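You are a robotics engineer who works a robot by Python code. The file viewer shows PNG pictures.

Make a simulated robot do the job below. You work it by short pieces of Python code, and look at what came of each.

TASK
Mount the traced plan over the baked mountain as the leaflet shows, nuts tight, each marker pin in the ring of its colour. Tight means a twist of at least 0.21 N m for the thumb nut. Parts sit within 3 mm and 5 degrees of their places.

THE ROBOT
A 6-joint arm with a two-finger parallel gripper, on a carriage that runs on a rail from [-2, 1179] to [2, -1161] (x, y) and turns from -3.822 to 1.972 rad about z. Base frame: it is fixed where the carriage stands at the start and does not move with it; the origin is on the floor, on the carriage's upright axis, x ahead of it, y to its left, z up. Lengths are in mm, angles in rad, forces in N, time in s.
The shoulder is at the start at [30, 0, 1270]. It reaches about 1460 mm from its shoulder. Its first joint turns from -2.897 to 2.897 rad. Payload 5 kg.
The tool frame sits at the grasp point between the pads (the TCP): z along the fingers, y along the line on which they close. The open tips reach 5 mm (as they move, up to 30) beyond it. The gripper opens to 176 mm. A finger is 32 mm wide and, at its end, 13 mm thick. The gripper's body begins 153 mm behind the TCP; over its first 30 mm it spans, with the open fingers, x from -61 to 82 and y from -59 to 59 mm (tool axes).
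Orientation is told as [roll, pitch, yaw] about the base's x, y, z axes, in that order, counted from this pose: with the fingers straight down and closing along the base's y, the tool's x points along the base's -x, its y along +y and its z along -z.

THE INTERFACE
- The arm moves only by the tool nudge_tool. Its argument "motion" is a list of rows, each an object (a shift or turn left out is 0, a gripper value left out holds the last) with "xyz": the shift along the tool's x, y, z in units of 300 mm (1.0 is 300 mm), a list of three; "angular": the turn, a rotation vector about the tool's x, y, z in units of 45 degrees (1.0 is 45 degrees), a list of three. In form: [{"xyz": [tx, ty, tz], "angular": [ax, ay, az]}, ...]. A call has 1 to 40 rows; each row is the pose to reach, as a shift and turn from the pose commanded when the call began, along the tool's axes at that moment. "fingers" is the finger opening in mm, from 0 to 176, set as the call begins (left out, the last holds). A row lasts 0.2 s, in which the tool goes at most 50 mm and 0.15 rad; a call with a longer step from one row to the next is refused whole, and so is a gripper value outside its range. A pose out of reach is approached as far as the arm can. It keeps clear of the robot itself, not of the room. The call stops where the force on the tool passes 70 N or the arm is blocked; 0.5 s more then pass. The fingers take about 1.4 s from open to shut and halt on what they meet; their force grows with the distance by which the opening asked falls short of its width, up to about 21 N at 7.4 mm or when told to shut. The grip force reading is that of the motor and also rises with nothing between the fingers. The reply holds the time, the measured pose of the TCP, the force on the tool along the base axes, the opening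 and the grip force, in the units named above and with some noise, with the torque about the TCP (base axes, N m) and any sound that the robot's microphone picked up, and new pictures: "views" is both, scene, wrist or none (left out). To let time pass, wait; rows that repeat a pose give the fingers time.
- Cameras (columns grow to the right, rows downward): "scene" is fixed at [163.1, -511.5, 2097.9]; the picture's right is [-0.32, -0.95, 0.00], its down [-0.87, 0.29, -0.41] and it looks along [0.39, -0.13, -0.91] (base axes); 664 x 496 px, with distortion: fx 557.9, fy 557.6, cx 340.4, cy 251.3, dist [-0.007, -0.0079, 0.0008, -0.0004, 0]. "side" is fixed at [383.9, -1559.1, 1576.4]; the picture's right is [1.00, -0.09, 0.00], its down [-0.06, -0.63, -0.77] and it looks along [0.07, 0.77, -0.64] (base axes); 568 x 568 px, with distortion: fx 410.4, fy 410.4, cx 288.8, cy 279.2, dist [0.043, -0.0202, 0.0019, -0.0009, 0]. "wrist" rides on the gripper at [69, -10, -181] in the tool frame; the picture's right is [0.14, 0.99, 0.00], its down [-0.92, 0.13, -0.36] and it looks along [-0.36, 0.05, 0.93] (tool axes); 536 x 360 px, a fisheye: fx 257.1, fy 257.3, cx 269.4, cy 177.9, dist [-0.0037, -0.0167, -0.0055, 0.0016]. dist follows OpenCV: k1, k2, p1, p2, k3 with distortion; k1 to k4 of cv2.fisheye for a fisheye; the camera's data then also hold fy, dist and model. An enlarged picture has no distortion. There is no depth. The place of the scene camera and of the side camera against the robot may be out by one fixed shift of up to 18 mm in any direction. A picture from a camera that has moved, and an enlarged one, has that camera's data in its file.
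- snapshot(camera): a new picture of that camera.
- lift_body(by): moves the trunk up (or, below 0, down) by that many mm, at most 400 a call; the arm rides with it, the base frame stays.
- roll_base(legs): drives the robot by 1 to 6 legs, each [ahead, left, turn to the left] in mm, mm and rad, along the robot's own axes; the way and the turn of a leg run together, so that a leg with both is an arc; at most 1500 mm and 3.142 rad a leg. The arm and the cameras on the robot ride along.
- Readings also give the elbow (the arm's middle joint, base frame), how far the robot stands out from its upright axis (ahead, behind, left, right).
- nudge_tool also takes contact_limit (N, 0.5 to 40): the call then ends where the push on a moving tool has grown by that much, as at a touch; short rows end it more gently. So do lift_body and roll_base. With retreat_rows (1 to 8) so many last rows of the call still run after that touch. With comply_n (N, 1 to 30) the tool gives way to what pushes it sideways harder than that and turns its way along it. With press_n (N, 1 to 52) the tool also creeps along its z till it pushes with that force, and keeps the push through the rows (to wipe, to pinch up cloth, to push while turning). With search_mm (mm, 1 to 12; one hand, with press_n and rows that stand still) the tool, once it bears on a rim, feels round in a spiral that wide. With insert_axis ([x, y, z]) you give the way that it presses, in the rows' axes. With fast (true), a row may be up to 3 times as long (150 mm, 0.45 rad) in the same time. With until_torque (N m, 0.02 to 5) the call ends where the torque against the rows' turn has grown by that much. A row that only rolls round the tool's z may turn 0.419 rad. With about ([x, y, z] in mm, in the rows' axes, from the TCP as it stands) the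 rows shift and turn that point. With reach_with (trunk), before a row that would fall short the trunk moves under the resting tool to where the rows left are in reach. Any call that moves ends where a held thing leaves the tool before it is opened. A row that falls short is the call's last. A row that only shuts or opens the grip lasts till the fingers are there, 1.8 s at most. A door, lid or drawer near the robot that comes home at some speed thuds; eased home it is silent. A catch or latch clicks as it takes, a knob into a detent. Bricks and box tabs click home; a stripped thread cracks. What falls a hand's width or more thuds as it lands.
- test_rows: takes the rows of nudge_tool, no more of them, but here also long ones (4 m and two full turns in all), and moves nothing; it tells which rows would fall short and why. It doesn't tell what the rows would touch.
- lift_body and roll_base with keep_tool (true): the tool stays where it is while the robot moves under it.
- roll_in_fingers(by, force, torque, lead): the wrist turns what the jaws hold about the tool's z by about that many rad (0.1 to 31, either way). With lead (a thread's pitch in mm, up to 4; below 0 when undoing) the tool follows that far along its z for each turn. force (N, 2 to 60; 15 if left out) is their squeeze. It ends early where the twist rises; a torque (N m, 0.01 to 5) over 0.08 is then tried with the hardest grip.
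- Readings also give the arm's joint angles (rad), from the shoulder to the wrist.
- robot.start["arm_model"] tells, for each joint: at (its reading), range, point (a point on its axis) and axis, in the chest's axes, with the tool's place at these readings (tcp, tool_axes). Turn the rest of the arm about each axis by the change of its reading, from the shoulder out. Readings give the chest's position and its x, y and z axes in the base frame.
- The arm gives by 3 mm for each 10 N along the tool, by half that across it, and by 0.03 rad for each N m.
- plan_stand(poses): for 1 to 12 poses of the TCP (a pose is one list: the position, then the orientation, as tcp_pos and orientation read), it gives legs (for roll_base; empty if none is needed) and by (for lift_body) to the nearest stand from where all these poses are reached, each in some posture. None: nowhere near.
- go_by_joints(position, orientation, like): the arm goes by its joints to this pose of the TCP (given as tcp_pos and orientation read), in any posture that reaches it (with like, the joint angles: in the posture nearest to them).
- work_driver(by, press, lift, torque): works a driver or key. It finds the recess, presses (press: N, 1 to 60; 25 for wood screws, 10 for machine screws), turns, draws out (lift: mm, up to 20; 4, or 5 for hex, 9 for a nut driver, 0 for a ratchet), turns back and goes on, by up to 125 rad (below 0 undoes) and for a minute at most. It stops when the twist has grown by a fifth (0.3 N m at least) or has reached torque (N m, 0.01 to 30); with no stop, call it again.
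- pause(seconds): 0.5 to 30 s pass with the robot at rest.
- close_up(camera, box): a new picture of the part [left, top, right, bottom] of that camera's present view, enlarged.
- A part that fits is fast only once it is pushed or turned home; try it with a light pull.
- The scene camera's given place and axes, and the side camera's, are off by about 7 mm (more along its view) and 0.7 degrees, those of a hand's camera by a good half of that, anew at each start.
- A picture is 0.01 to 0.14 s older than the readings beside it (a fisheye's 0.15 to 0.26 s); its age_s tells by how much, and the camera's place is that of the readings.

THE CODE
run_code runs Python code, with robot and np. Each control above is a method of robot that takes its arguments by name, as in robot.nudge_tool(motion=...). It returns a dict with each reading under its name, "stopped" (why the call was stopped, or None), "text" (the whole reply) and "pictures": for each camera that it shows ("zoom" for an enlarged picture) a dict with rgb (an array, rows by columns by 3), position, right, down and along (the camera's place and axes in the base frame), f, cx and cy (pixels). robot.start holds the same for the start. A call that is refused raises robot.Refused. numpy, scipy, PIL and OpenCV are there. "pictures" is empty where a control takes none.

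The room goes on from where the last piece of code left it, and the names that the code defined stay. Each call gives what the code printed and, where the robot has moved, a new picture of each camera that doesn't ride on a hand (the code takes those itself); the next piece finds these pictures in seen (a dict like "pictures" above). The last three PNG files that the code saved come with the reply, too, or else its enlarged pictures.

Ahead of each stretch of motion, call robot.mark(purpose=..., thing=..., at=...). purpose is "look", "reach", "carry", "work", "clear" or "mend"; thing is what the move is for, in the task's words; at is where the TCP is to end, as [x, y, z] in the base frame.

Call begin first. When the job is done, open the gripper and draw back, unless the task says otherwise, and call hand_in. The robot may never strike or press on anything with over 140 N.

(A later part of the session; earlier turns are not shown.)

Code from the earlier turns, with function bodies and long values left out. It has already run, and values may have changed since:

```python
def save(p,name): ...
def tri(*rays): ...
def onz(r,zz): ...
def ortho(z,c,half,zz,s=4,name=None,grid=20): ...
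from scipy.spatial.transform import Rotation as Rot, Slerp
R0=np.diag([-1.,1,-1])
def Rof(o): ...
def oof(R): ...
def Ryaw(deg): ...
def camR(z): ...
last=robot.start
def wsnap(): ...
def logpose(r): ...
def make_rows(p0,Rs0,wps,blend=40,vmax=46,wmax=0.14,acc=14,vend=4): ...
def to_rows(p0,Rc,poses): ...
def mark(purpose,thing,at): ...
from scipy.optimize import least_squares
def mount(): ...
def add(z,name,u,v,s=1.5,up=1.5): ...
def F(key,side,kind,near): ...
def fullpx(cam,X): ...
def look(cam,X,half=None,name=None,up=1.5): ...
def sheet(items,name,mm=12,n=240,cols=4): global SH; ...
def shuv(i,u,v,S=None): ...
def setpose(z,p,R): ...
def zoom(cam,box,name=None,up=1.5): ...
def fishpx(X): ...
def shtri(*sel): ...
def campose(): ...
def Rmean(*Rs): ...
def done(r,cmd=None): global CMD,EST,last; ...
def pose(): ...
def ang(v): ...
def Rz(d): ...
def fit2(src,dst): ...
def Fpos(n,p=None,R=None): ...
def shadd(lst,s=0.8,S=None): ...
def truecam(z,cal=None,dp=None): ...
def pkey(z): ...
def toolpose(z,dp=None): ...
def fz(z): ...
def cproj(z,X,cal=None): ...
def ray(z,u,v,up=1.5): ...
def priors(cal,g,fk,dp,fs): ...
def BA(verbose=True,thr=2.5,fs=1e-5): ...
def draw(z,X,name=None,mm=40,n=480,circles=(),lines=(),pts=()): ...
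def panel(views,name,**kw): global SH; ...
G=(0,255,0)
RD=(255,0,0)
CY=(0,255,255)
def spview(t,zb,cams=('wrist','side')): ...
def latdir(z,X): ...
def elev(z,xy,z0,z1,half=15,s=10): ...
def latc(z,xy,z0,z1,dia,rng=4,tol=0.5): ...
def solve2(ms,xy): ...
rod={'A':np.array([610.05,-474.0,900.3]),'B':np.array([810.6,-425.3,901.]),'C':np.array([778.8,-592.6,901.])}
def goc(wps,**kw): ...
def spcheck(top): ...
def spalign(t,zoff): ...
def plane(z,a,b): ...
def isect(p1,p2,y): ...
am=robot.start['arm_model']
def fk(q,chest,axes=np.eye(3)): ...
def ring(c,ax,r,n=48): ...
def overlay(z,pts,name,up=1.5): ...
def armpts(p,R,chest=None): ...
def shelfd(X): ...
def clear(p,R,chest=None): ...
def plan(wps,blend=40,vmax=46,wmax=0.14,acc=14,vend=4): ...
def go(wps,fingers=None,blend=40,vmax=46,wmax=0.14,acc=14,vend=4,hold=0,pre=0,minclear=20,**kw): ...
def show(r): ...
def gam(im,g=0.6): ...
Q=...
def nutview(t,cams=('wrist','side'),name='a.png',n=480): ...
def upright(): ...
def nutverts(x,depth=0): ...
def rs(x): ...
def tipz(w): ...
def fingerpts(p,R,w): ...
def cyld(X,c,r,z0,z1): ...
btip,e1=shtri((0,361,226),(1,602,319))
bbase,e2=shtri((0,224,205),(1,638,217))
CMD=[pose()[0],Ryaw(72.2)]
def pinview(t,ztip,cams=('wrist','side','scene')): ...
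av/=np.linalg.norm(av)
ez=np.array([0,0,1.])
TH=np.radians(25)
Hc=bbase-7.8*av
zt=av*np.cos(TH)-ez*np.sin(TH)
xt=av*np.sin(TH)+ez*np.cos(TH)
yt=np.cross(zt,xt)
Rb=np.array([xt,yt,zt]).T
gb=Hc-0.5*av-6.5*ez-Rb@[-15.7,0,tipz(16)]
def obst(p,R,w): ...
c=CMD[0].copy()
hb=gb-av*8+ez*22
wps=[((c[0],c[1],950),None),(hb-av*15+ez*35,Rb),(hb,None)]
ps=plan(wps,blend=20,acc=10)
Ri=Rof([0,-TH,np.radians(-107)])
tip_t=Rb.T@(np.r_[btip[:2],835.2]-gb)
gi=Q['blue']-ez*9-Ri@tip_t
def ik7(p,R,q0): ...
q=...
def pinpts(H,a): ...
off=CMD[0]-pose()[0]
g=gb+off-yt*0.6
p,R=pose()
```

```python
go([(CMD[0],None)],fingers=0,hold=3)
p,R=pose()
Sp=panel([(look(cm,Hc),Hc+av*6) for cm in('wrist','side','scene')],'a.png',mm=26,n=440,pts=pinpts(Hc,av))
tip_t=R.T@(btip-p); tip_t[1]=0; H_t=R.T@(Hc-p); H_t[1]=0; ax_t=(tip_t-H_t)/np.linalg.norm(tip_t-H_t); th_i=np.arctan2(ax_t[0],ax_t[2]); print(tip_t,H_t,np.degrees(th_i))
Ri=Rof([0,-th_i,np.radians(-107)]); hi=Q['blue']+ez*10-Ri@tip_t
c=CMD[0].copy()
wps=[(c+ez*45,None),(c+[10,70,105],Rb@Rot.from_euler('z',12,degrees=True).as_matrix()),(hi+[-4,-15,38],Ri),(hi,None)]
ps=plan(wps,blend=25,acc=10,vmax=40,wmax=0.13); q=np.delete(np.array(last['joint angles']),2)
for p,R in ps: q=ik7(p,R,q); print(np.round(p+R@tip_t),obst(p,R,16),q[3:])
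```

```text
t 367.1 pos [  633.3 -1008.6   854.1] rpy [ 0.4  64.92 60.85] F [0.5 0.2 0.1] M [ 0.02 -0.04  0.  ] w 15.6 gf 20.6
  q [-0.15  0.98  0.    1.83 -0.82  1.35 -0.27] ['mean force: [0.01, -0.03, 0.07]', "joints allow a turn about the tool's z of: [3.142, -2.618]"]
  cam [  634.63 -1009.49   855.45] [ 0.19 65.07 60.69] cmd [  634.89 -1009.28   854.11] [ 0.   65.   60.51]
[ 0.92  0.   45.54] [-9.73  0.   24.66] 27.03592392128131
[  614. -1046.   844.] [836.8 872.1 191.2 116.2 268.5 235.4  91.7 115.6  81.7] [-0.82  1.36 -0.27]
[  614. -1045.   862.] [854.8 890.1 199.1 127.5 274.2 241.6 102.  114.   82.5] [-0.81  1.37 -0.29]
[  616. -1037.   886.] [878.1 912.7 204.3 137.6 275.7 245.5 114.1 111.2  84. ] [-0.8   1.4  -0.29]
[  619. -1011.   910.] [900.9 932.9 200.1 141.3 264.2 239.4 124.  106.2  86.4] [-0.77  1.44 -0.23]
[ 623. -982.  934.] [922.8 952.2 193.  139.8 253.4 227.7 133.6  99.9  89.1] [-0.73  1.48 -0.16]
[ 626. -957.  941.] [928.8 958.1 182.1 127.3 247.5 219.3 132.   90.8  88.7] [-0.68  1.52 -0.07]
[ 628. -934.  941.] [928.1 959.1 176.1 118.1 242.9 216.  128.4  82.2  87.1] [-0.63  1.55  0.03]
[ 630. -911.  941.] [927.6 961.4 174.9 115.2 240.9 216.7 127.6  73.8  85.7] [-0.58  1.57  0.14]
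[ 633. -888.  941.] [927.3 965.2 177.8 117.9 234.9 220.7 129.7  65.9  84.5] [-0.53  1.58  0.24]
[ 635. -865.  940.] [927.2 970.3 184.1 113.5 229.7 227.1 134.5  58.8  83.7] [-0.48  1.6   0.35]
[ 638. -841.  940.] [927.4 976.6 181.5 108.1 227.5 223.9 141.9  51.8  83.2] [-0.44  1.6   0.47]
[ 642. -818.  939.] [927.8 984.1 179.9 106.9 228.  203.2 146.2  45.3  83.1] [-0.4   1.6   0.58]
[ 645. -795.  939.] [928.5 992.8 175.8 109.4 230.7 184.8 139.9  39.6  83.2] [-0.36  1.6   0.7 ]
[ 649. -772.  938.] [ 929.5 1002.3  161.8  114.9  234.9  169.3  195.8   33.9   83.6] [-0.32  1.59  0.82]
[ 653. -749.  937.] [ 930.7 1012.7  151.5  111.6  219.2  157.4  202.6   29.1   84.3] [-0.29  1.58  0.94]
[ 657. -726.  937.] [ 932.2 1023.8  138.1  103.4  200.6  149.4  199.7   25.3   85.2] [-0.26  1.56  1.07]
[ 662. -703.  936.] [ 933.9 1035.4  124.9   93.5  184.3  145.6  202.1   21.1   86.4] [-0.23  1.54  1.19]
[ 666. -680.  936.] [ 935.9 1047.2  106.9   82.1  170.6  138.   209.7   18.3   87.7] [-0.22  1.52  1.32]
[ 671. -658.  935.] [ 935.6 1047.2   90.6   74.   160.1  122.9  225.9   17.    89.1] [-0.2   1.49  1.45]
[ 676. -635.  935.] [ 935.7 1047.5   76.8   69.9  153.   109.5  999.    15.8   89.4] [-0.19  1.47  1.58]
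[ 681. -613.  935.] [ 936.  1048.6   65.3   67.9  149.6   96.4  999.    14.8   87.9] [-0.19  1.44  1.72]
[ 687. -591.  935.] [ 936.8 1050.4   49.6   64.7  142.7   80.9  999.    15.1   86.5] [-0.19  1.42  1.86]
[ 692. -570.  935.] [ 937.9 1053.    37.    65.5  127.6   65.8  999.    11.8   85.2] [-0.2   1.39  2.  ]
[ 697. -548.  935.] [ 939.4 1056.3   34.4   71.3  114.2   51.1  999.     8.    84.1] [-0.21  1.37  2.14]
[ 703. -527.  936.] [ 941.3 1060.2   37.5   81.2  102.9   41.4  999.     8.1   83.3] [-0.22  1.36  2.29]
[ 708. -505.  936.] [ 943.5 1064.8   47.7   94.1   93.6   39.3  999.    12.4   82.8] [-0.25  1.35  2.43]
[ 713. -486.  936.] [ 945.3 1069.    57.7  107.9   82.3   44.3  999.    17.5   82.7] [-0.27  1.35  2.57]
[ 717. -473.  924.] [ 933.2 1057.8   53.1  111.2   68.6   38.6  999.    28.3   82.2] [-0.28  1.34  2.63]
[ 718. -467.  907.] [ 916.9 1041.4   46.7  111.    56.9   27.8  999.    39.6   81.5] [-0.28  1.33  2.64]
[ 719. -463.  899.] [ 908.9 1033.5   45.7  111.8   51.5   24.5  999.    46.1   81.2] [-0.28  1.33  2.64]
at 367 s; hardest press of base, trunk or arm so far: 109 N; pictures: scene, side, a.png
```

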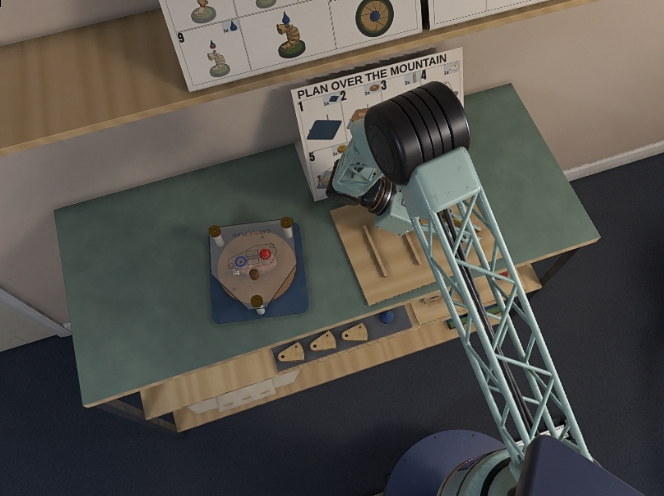

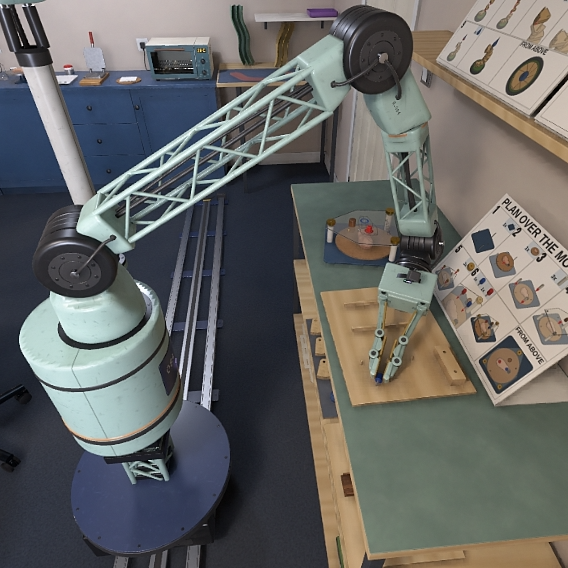

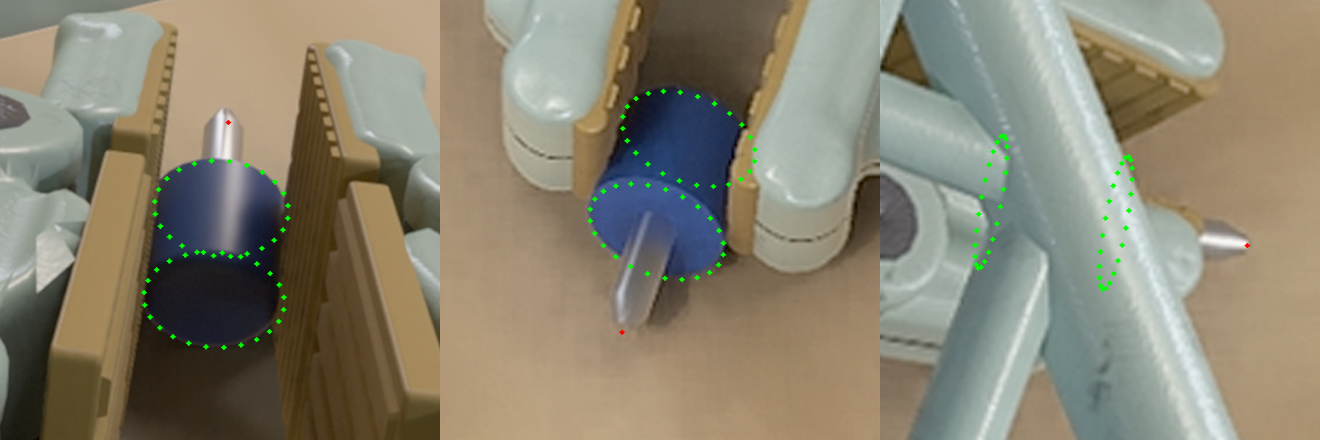

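```python
Ri=Rof([0,-th_i,np.radians(-97)]); hi=Q['blue']+ez*10-Ri@tip_t
sw=np.cross(Rb[:,2],Ri[:,2]); sw=sw/np.linalg.norm(sw)*np.arccos(Rb[:,2]@Ri[:,2])
tw=Rot.from_matrix((Rot.from_rotvec(sw).as_matrix()@Rb).T@Ri).as_rotvec(); print(np.degrees(tw))
def Rm(s): return Rot.from_rotvec(sw*s).as_matrix()@Rb@Rot.from_rotvec(tw*s).as_matrix()
p1=c+[5,60,105]; p2=hi+[-4,-15,34]
wps=[(c+ez*45,None)]+[(p1+(p2-p1)*s,Rm(0.07+0.93*s)) for s in np.linspace(0,1,7)]+[(hi,None)]
ps=plan(wps,blend=25,acc=10,vmax=40,wmax=0.13); q=np.delete(np.array(last['joint angles']),2); O=[];QQ=[]
for p,R in ps: q=ik7(p,R,q); O.append(obst(p,R,16)); QQ.append(q)
print(len(ps),np.min(O,0),np.abs(QQ).max(0)); print(np.round([p+R@tip_t for p,R in ps[-8:]]))
assert np.min(O,0)[2:7].min()>15 and np.abs(QQ).max(0)[5]<2.9
mark('carry','blue marker pin',hi-ez*19)
go(wps,blend=25,acc=10,vmax=40,wmax=0.13,hold=2,minclear=35)
p,R=pose(); t=Q['blue']; print(p+R@tip_t)
Sr=pinview(t,(p+R@tip_t)[2])
```

```text
[  0.     0.   163.39]
29 [836.9 872.2  31.1  62.9  54.   22.7  91.8  45.3  77.2] [0.68 0.97 1.84 0.82 1.43 2.54]
[[ 695. -583.  933.]
 [ 699. -559.  933.]
 [ 704. -535.  933.]
 [ 708. -512.  933.]
 [ 713. -489.  933.]
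 [ 716. -474.  923.]
 [ 718. -467.  907.]
 [ 719. -463.  899.]]
t 373.4 pos [ 722.7 -442.9  939.3] rpy [ -0.11 -27.27 -96.77] F [0.6 0.4 0.5] M [ 0.02 -0.01  0.01] w 15.6 gf 20.5
  q [-0.68  0.84  0.    1.41 -0.34  1.26  2.53] ['mean force: [0.39, 0.5, -0.73]', "joints allow a turn about the tool's z of: [0.349, -5.411]"]
  cam [ 722.6  -442.68  938.55] [ -0.02 -27.23 -96.88] cmd [ 721.53 -443.73  940.35] [  0.   -27.04 -97.  ]
[ 720.22 -462.67  898.01]
tip z 898.0141600154776
at 373 s; hardest press of base, trunk or arm so far: 109 N; pictures: scene, side, a.png
```

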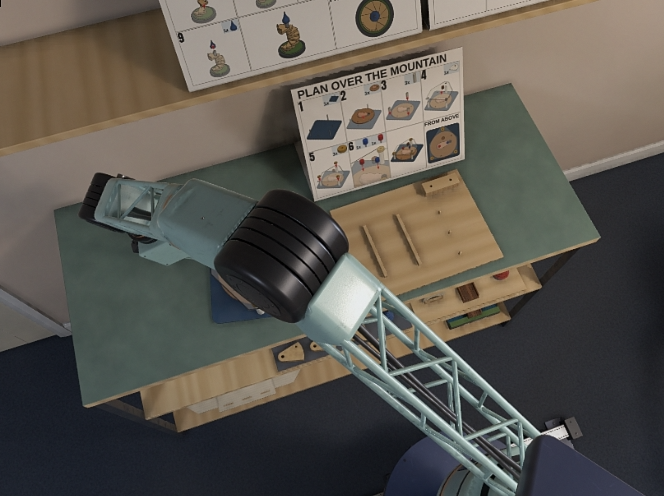

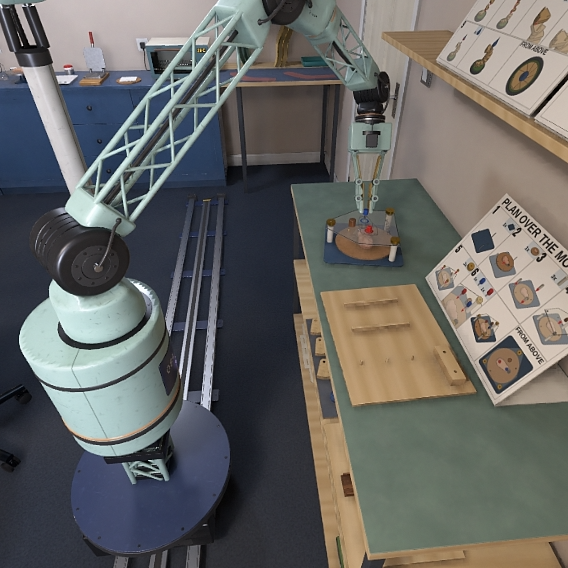

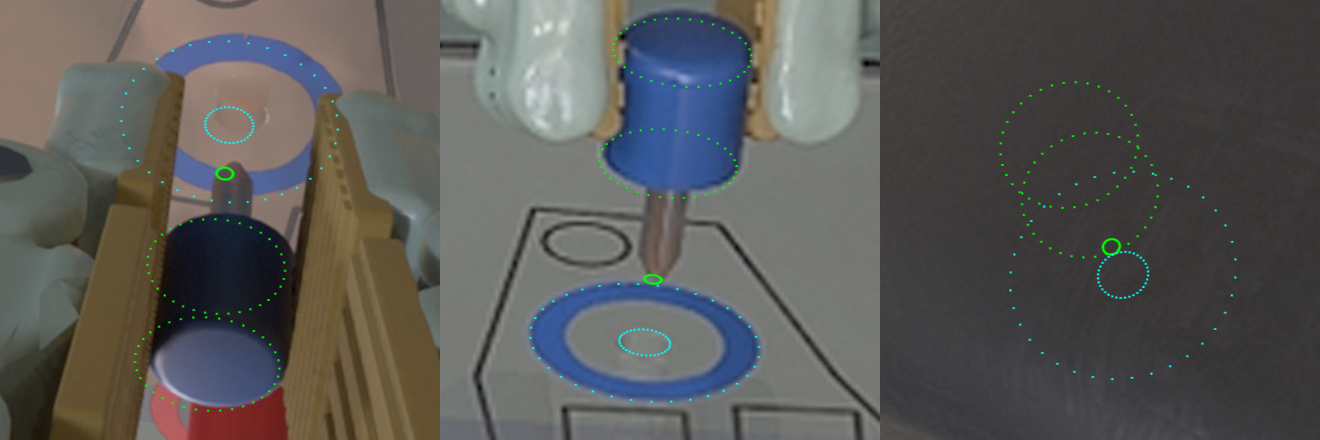

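```python
z,a,b=shuv(0,241,116); dw=onz(ray(z,a,b,1),t[2])-t; print(dw)
def tw_(uw,us):
    z,a,b=shuv(0,*uw); o,d=ray(z,a,b,1); z2,a2,b2=shuv(1,*us); return tri((o-dw,d),ray(z2,a2,b2,1))
tip,e=tw_((234,168),(659,274)); top,e2=tw_((217,368),(684,43)); print(tip,e,top,e2,tip-t)
```

```text
[1.52 1.55 0.  ]
[ 719.28 -463.59  898.71] [0.5, 0.5] [ 718.97 -463.85  929.93] [0.14, 0.14] [ 0.18 -0.14  9.34]
at 373 s; hardest press of base, trunk or arm so far: 109 N; pictures: none, as the robot has not moved
```

```python
c=CMD[0]+[-0.3,0.15,0]
goc([((c[0],c[1],c[2]-5),None),((c[0],c[1],c[2]-17.4),None)],blend=1,vmax=3,acc=3,vend=1.2,contact_limit=2.5,hold=1)
p,R=pose(); Sr=pinview(t,(p+R@tip_t)[2],('wrist','side')); print(obst(p,R,26))
```

```text
t 375.7 pos [ 721.5 -444.8  922. ] rpy [ -0.11 -27.27 -96.77] F [-0.4 -0.4  0.6] M [-0.02 -0.01  0.  ] w 15.6 gf 20.7
  q [-0.68  0.86  0.    1.42 -0.35  1.24  2.54] ["joints allow a turn about the tool's z of: [0.349, -5.411]", "stopped in row 8: the force on the tool changed by as much as was asked; the commanded pose now lies on the row's line, as far along as the tool got"]
  cam [ 721.54 -442.26  923.41] [  0.02 -27.13 -96.92] cmd [ 721.52 -443.53  922.7 ] [ -0.05 -27.2  -96.85]
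tip z 881.7748574011746
[ 890.1 1015.3   43.8  109.9   39.    14.6  999.    77.3   76.1]
at 376 s; hardest press of base, trunk or arm so far: 109 N; pictures: scene, side, a.png
```

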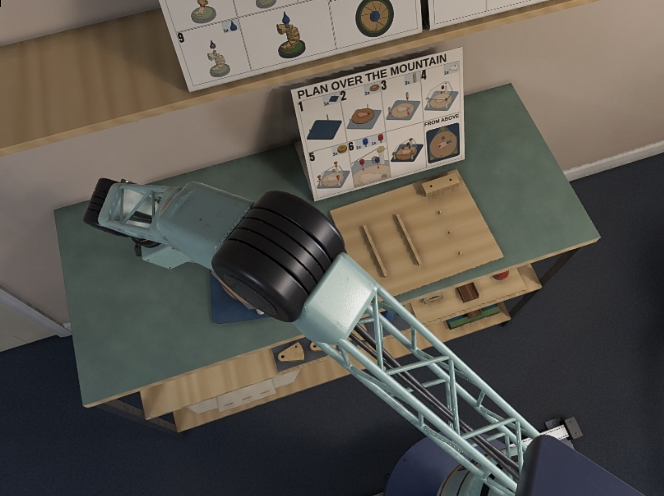

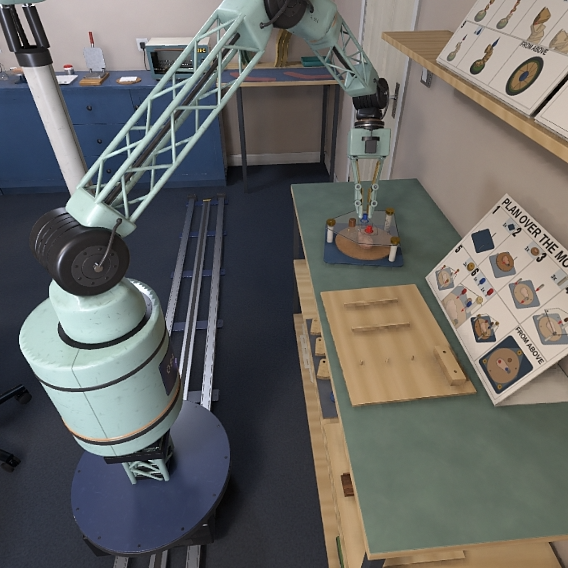

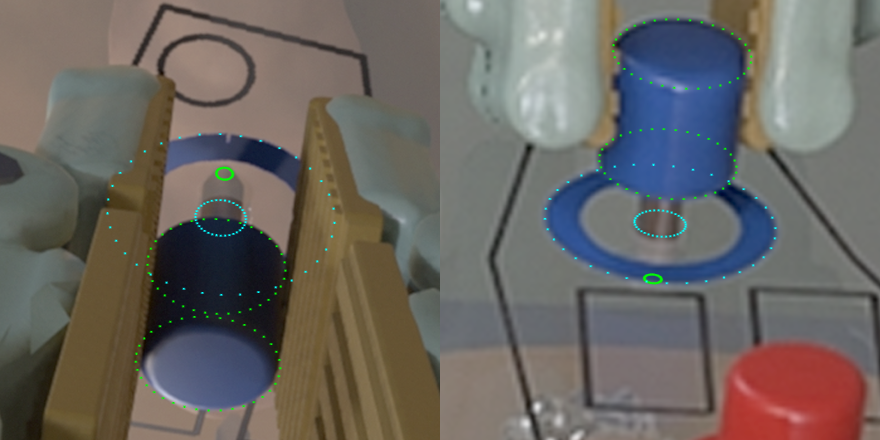

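```python
mark('clear','blue marker pin',CMD[0]+[0,0,1.5])
go([(CMD[0]+[0,0,1.2],None)],fingers=24,hold=3)
Sr=pinview(t,t[2]-15.7,('wrist','side'))
```

```text
t 376.5 pos [ 721.5 -444.7  922.8] rpy [ -0.11 -27.27 -96.77] F [0.1 0.7 0.2] M [-0.01  0.02 -0.02] w 23.6 gf 0.0
  q [-0.68  0.86  0.    1.42 -0.35  1.24  2.54] ['mean force: [0.21, 0.18, -0.01]', "joints allow a turn about the tool's z of: [0.349, -5.411]"]
  cam [ 722.29 -443.13  923.9 ] [ -0.09 -27.21 -96.75] cmd [ 721.23 -443.58  923.9 ] [  0.   -27.04 -97.  ]
tip z 873.6694974813565
at 377 s; hardest press of base, trunk or arm so far: 109 N; pictures: scene, side, a.png
```

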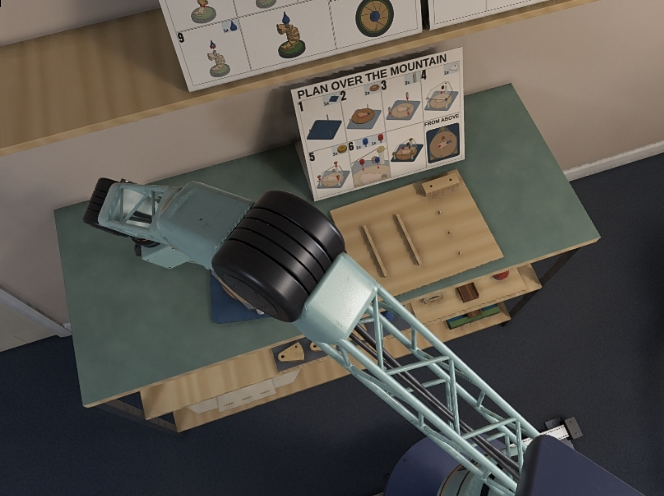

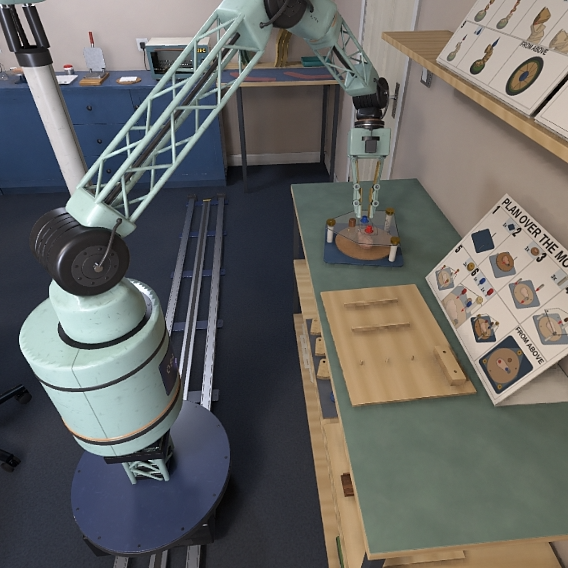

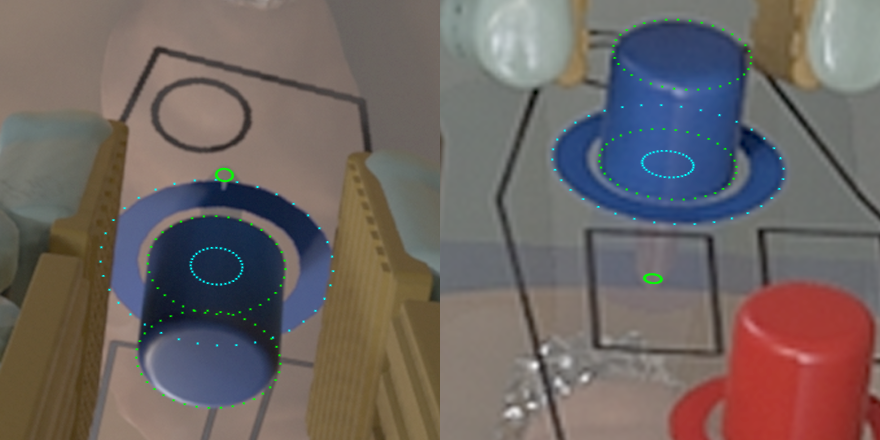

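```python
c=CMD[0].copy(); mark('clear','blue marker pin',[520,-680,1040])
go([(c+[-6,4,42],None)],vend=14,minclear=35)
go([((520,-680,1040),Ryaw(-97))],fingers=100,hold=1,minclear=35)
C0=np.array([720,-495,880.])
zf1=look('scene',C0,75,'a.png'); zf2=look('side',C0,46,'b.png')
T={'nutA':np.r_[rod['A'][:2],902.1],'nutB':np.r_[rod['B'][:2],902.1],'nutC':np.r_[rod['C'][:2],902.1],'red':Q['red']+[0,0,15.7],'blue':Q['blue']+[0,0,15.7]}
Sf=sheet([(k,look(cm,Y),Y) for cm in('scene','side') for k,Y in T.items()],'c.png',cols=5,mm=24,n=260)
```

```text
t 377.6 pos [ 713.8 -439.5  965.7] rpy [  0.06 -27.04 -96.77] F [-0.5 -0.1  0.2] M [-0.01  0.02  0.02] w 23.6 gf 0.0
  q [-0.69  0.81  0.    1.41 -0.34  1.29  2.53] ["joints allow a turn about the tool's z of: [0.349, -5.411]"]
  cam [ 715.01 -439.35  965.87] [  0.05 -27.07 -96.9 ] cmd [ 715.23 -439.58  965.9 ] [  0.   -27.04 -97.  ]
t 380.3 pos [ 520.  -678.1 1040.1] rpy [  0.    -0.29 -96.54] F [ 0.5  0.  -0.5] M [ 0.05 -0.01  0.01] w 99.5 gf 0.0
  q [-0.36  0.24  0.    2.24 -0.01  0.66  2.05] ["joints allow a turn about the tool's z of: [0.873, -5.061]"]
  cam [ 521.48 -678.64 1042.12] [  0.15  -0.33 -96.65] cmd [ 520. -680. 1040.] [  0.   0. -97.]
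at 380 s; hardest press of base, trunk or arm so far: 109 N; pictures: scene, side, a.png, b.png, c.png
```

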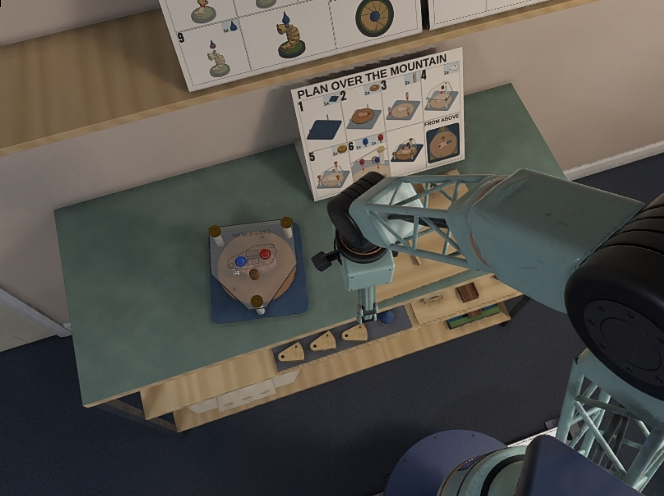

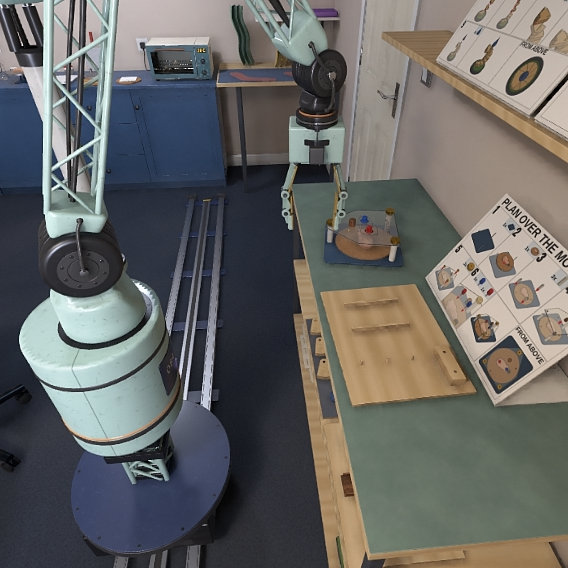

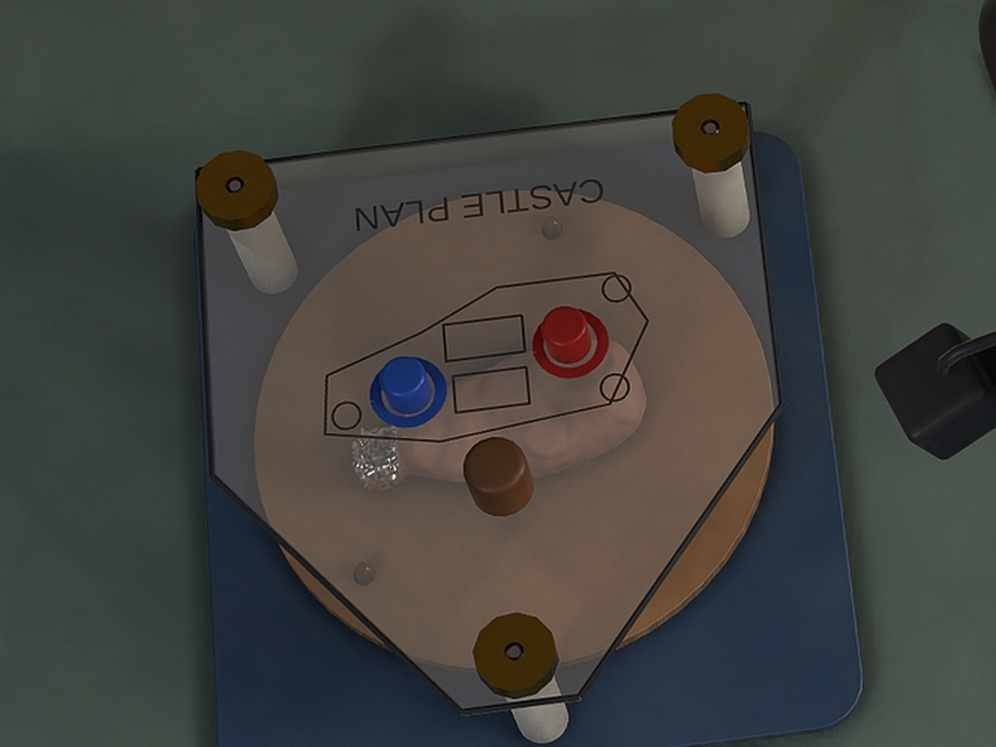

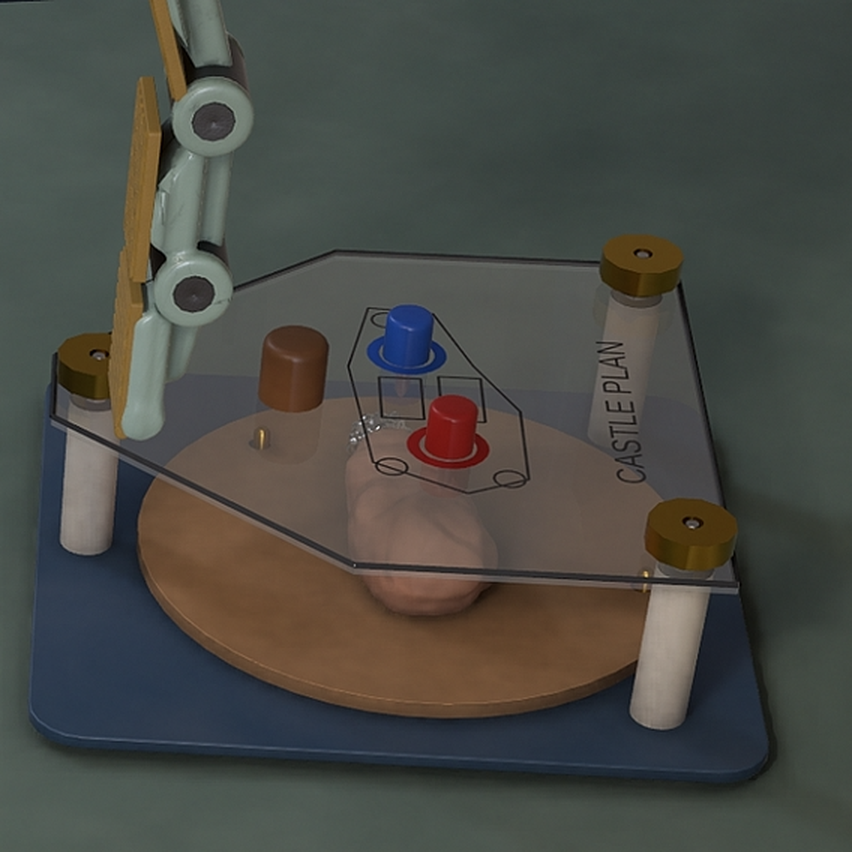

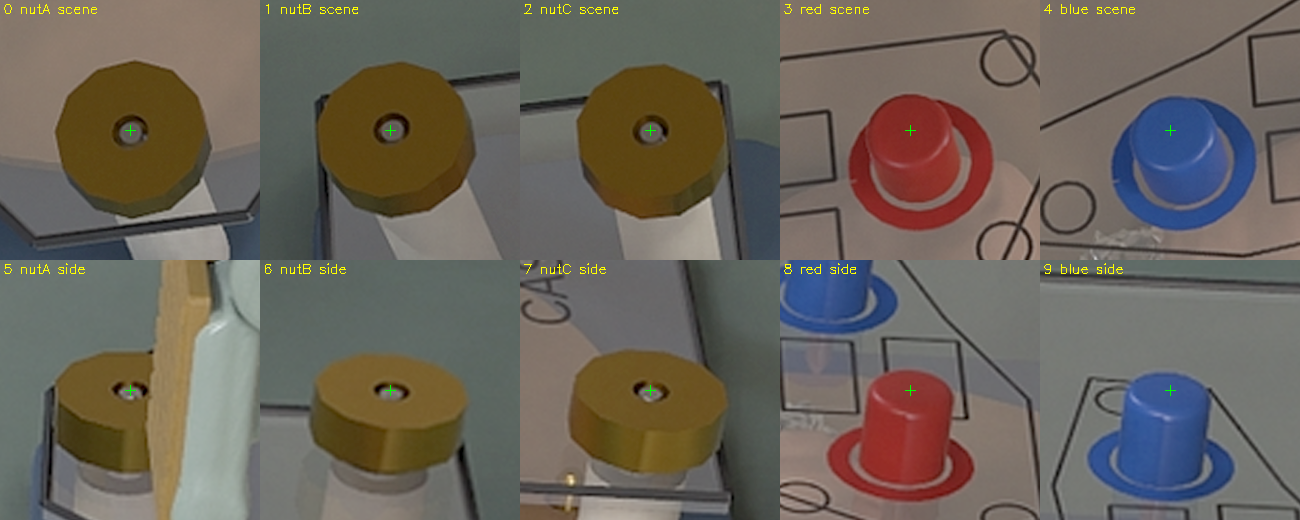

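Request:
hand_in()

```text
Handed in.
```

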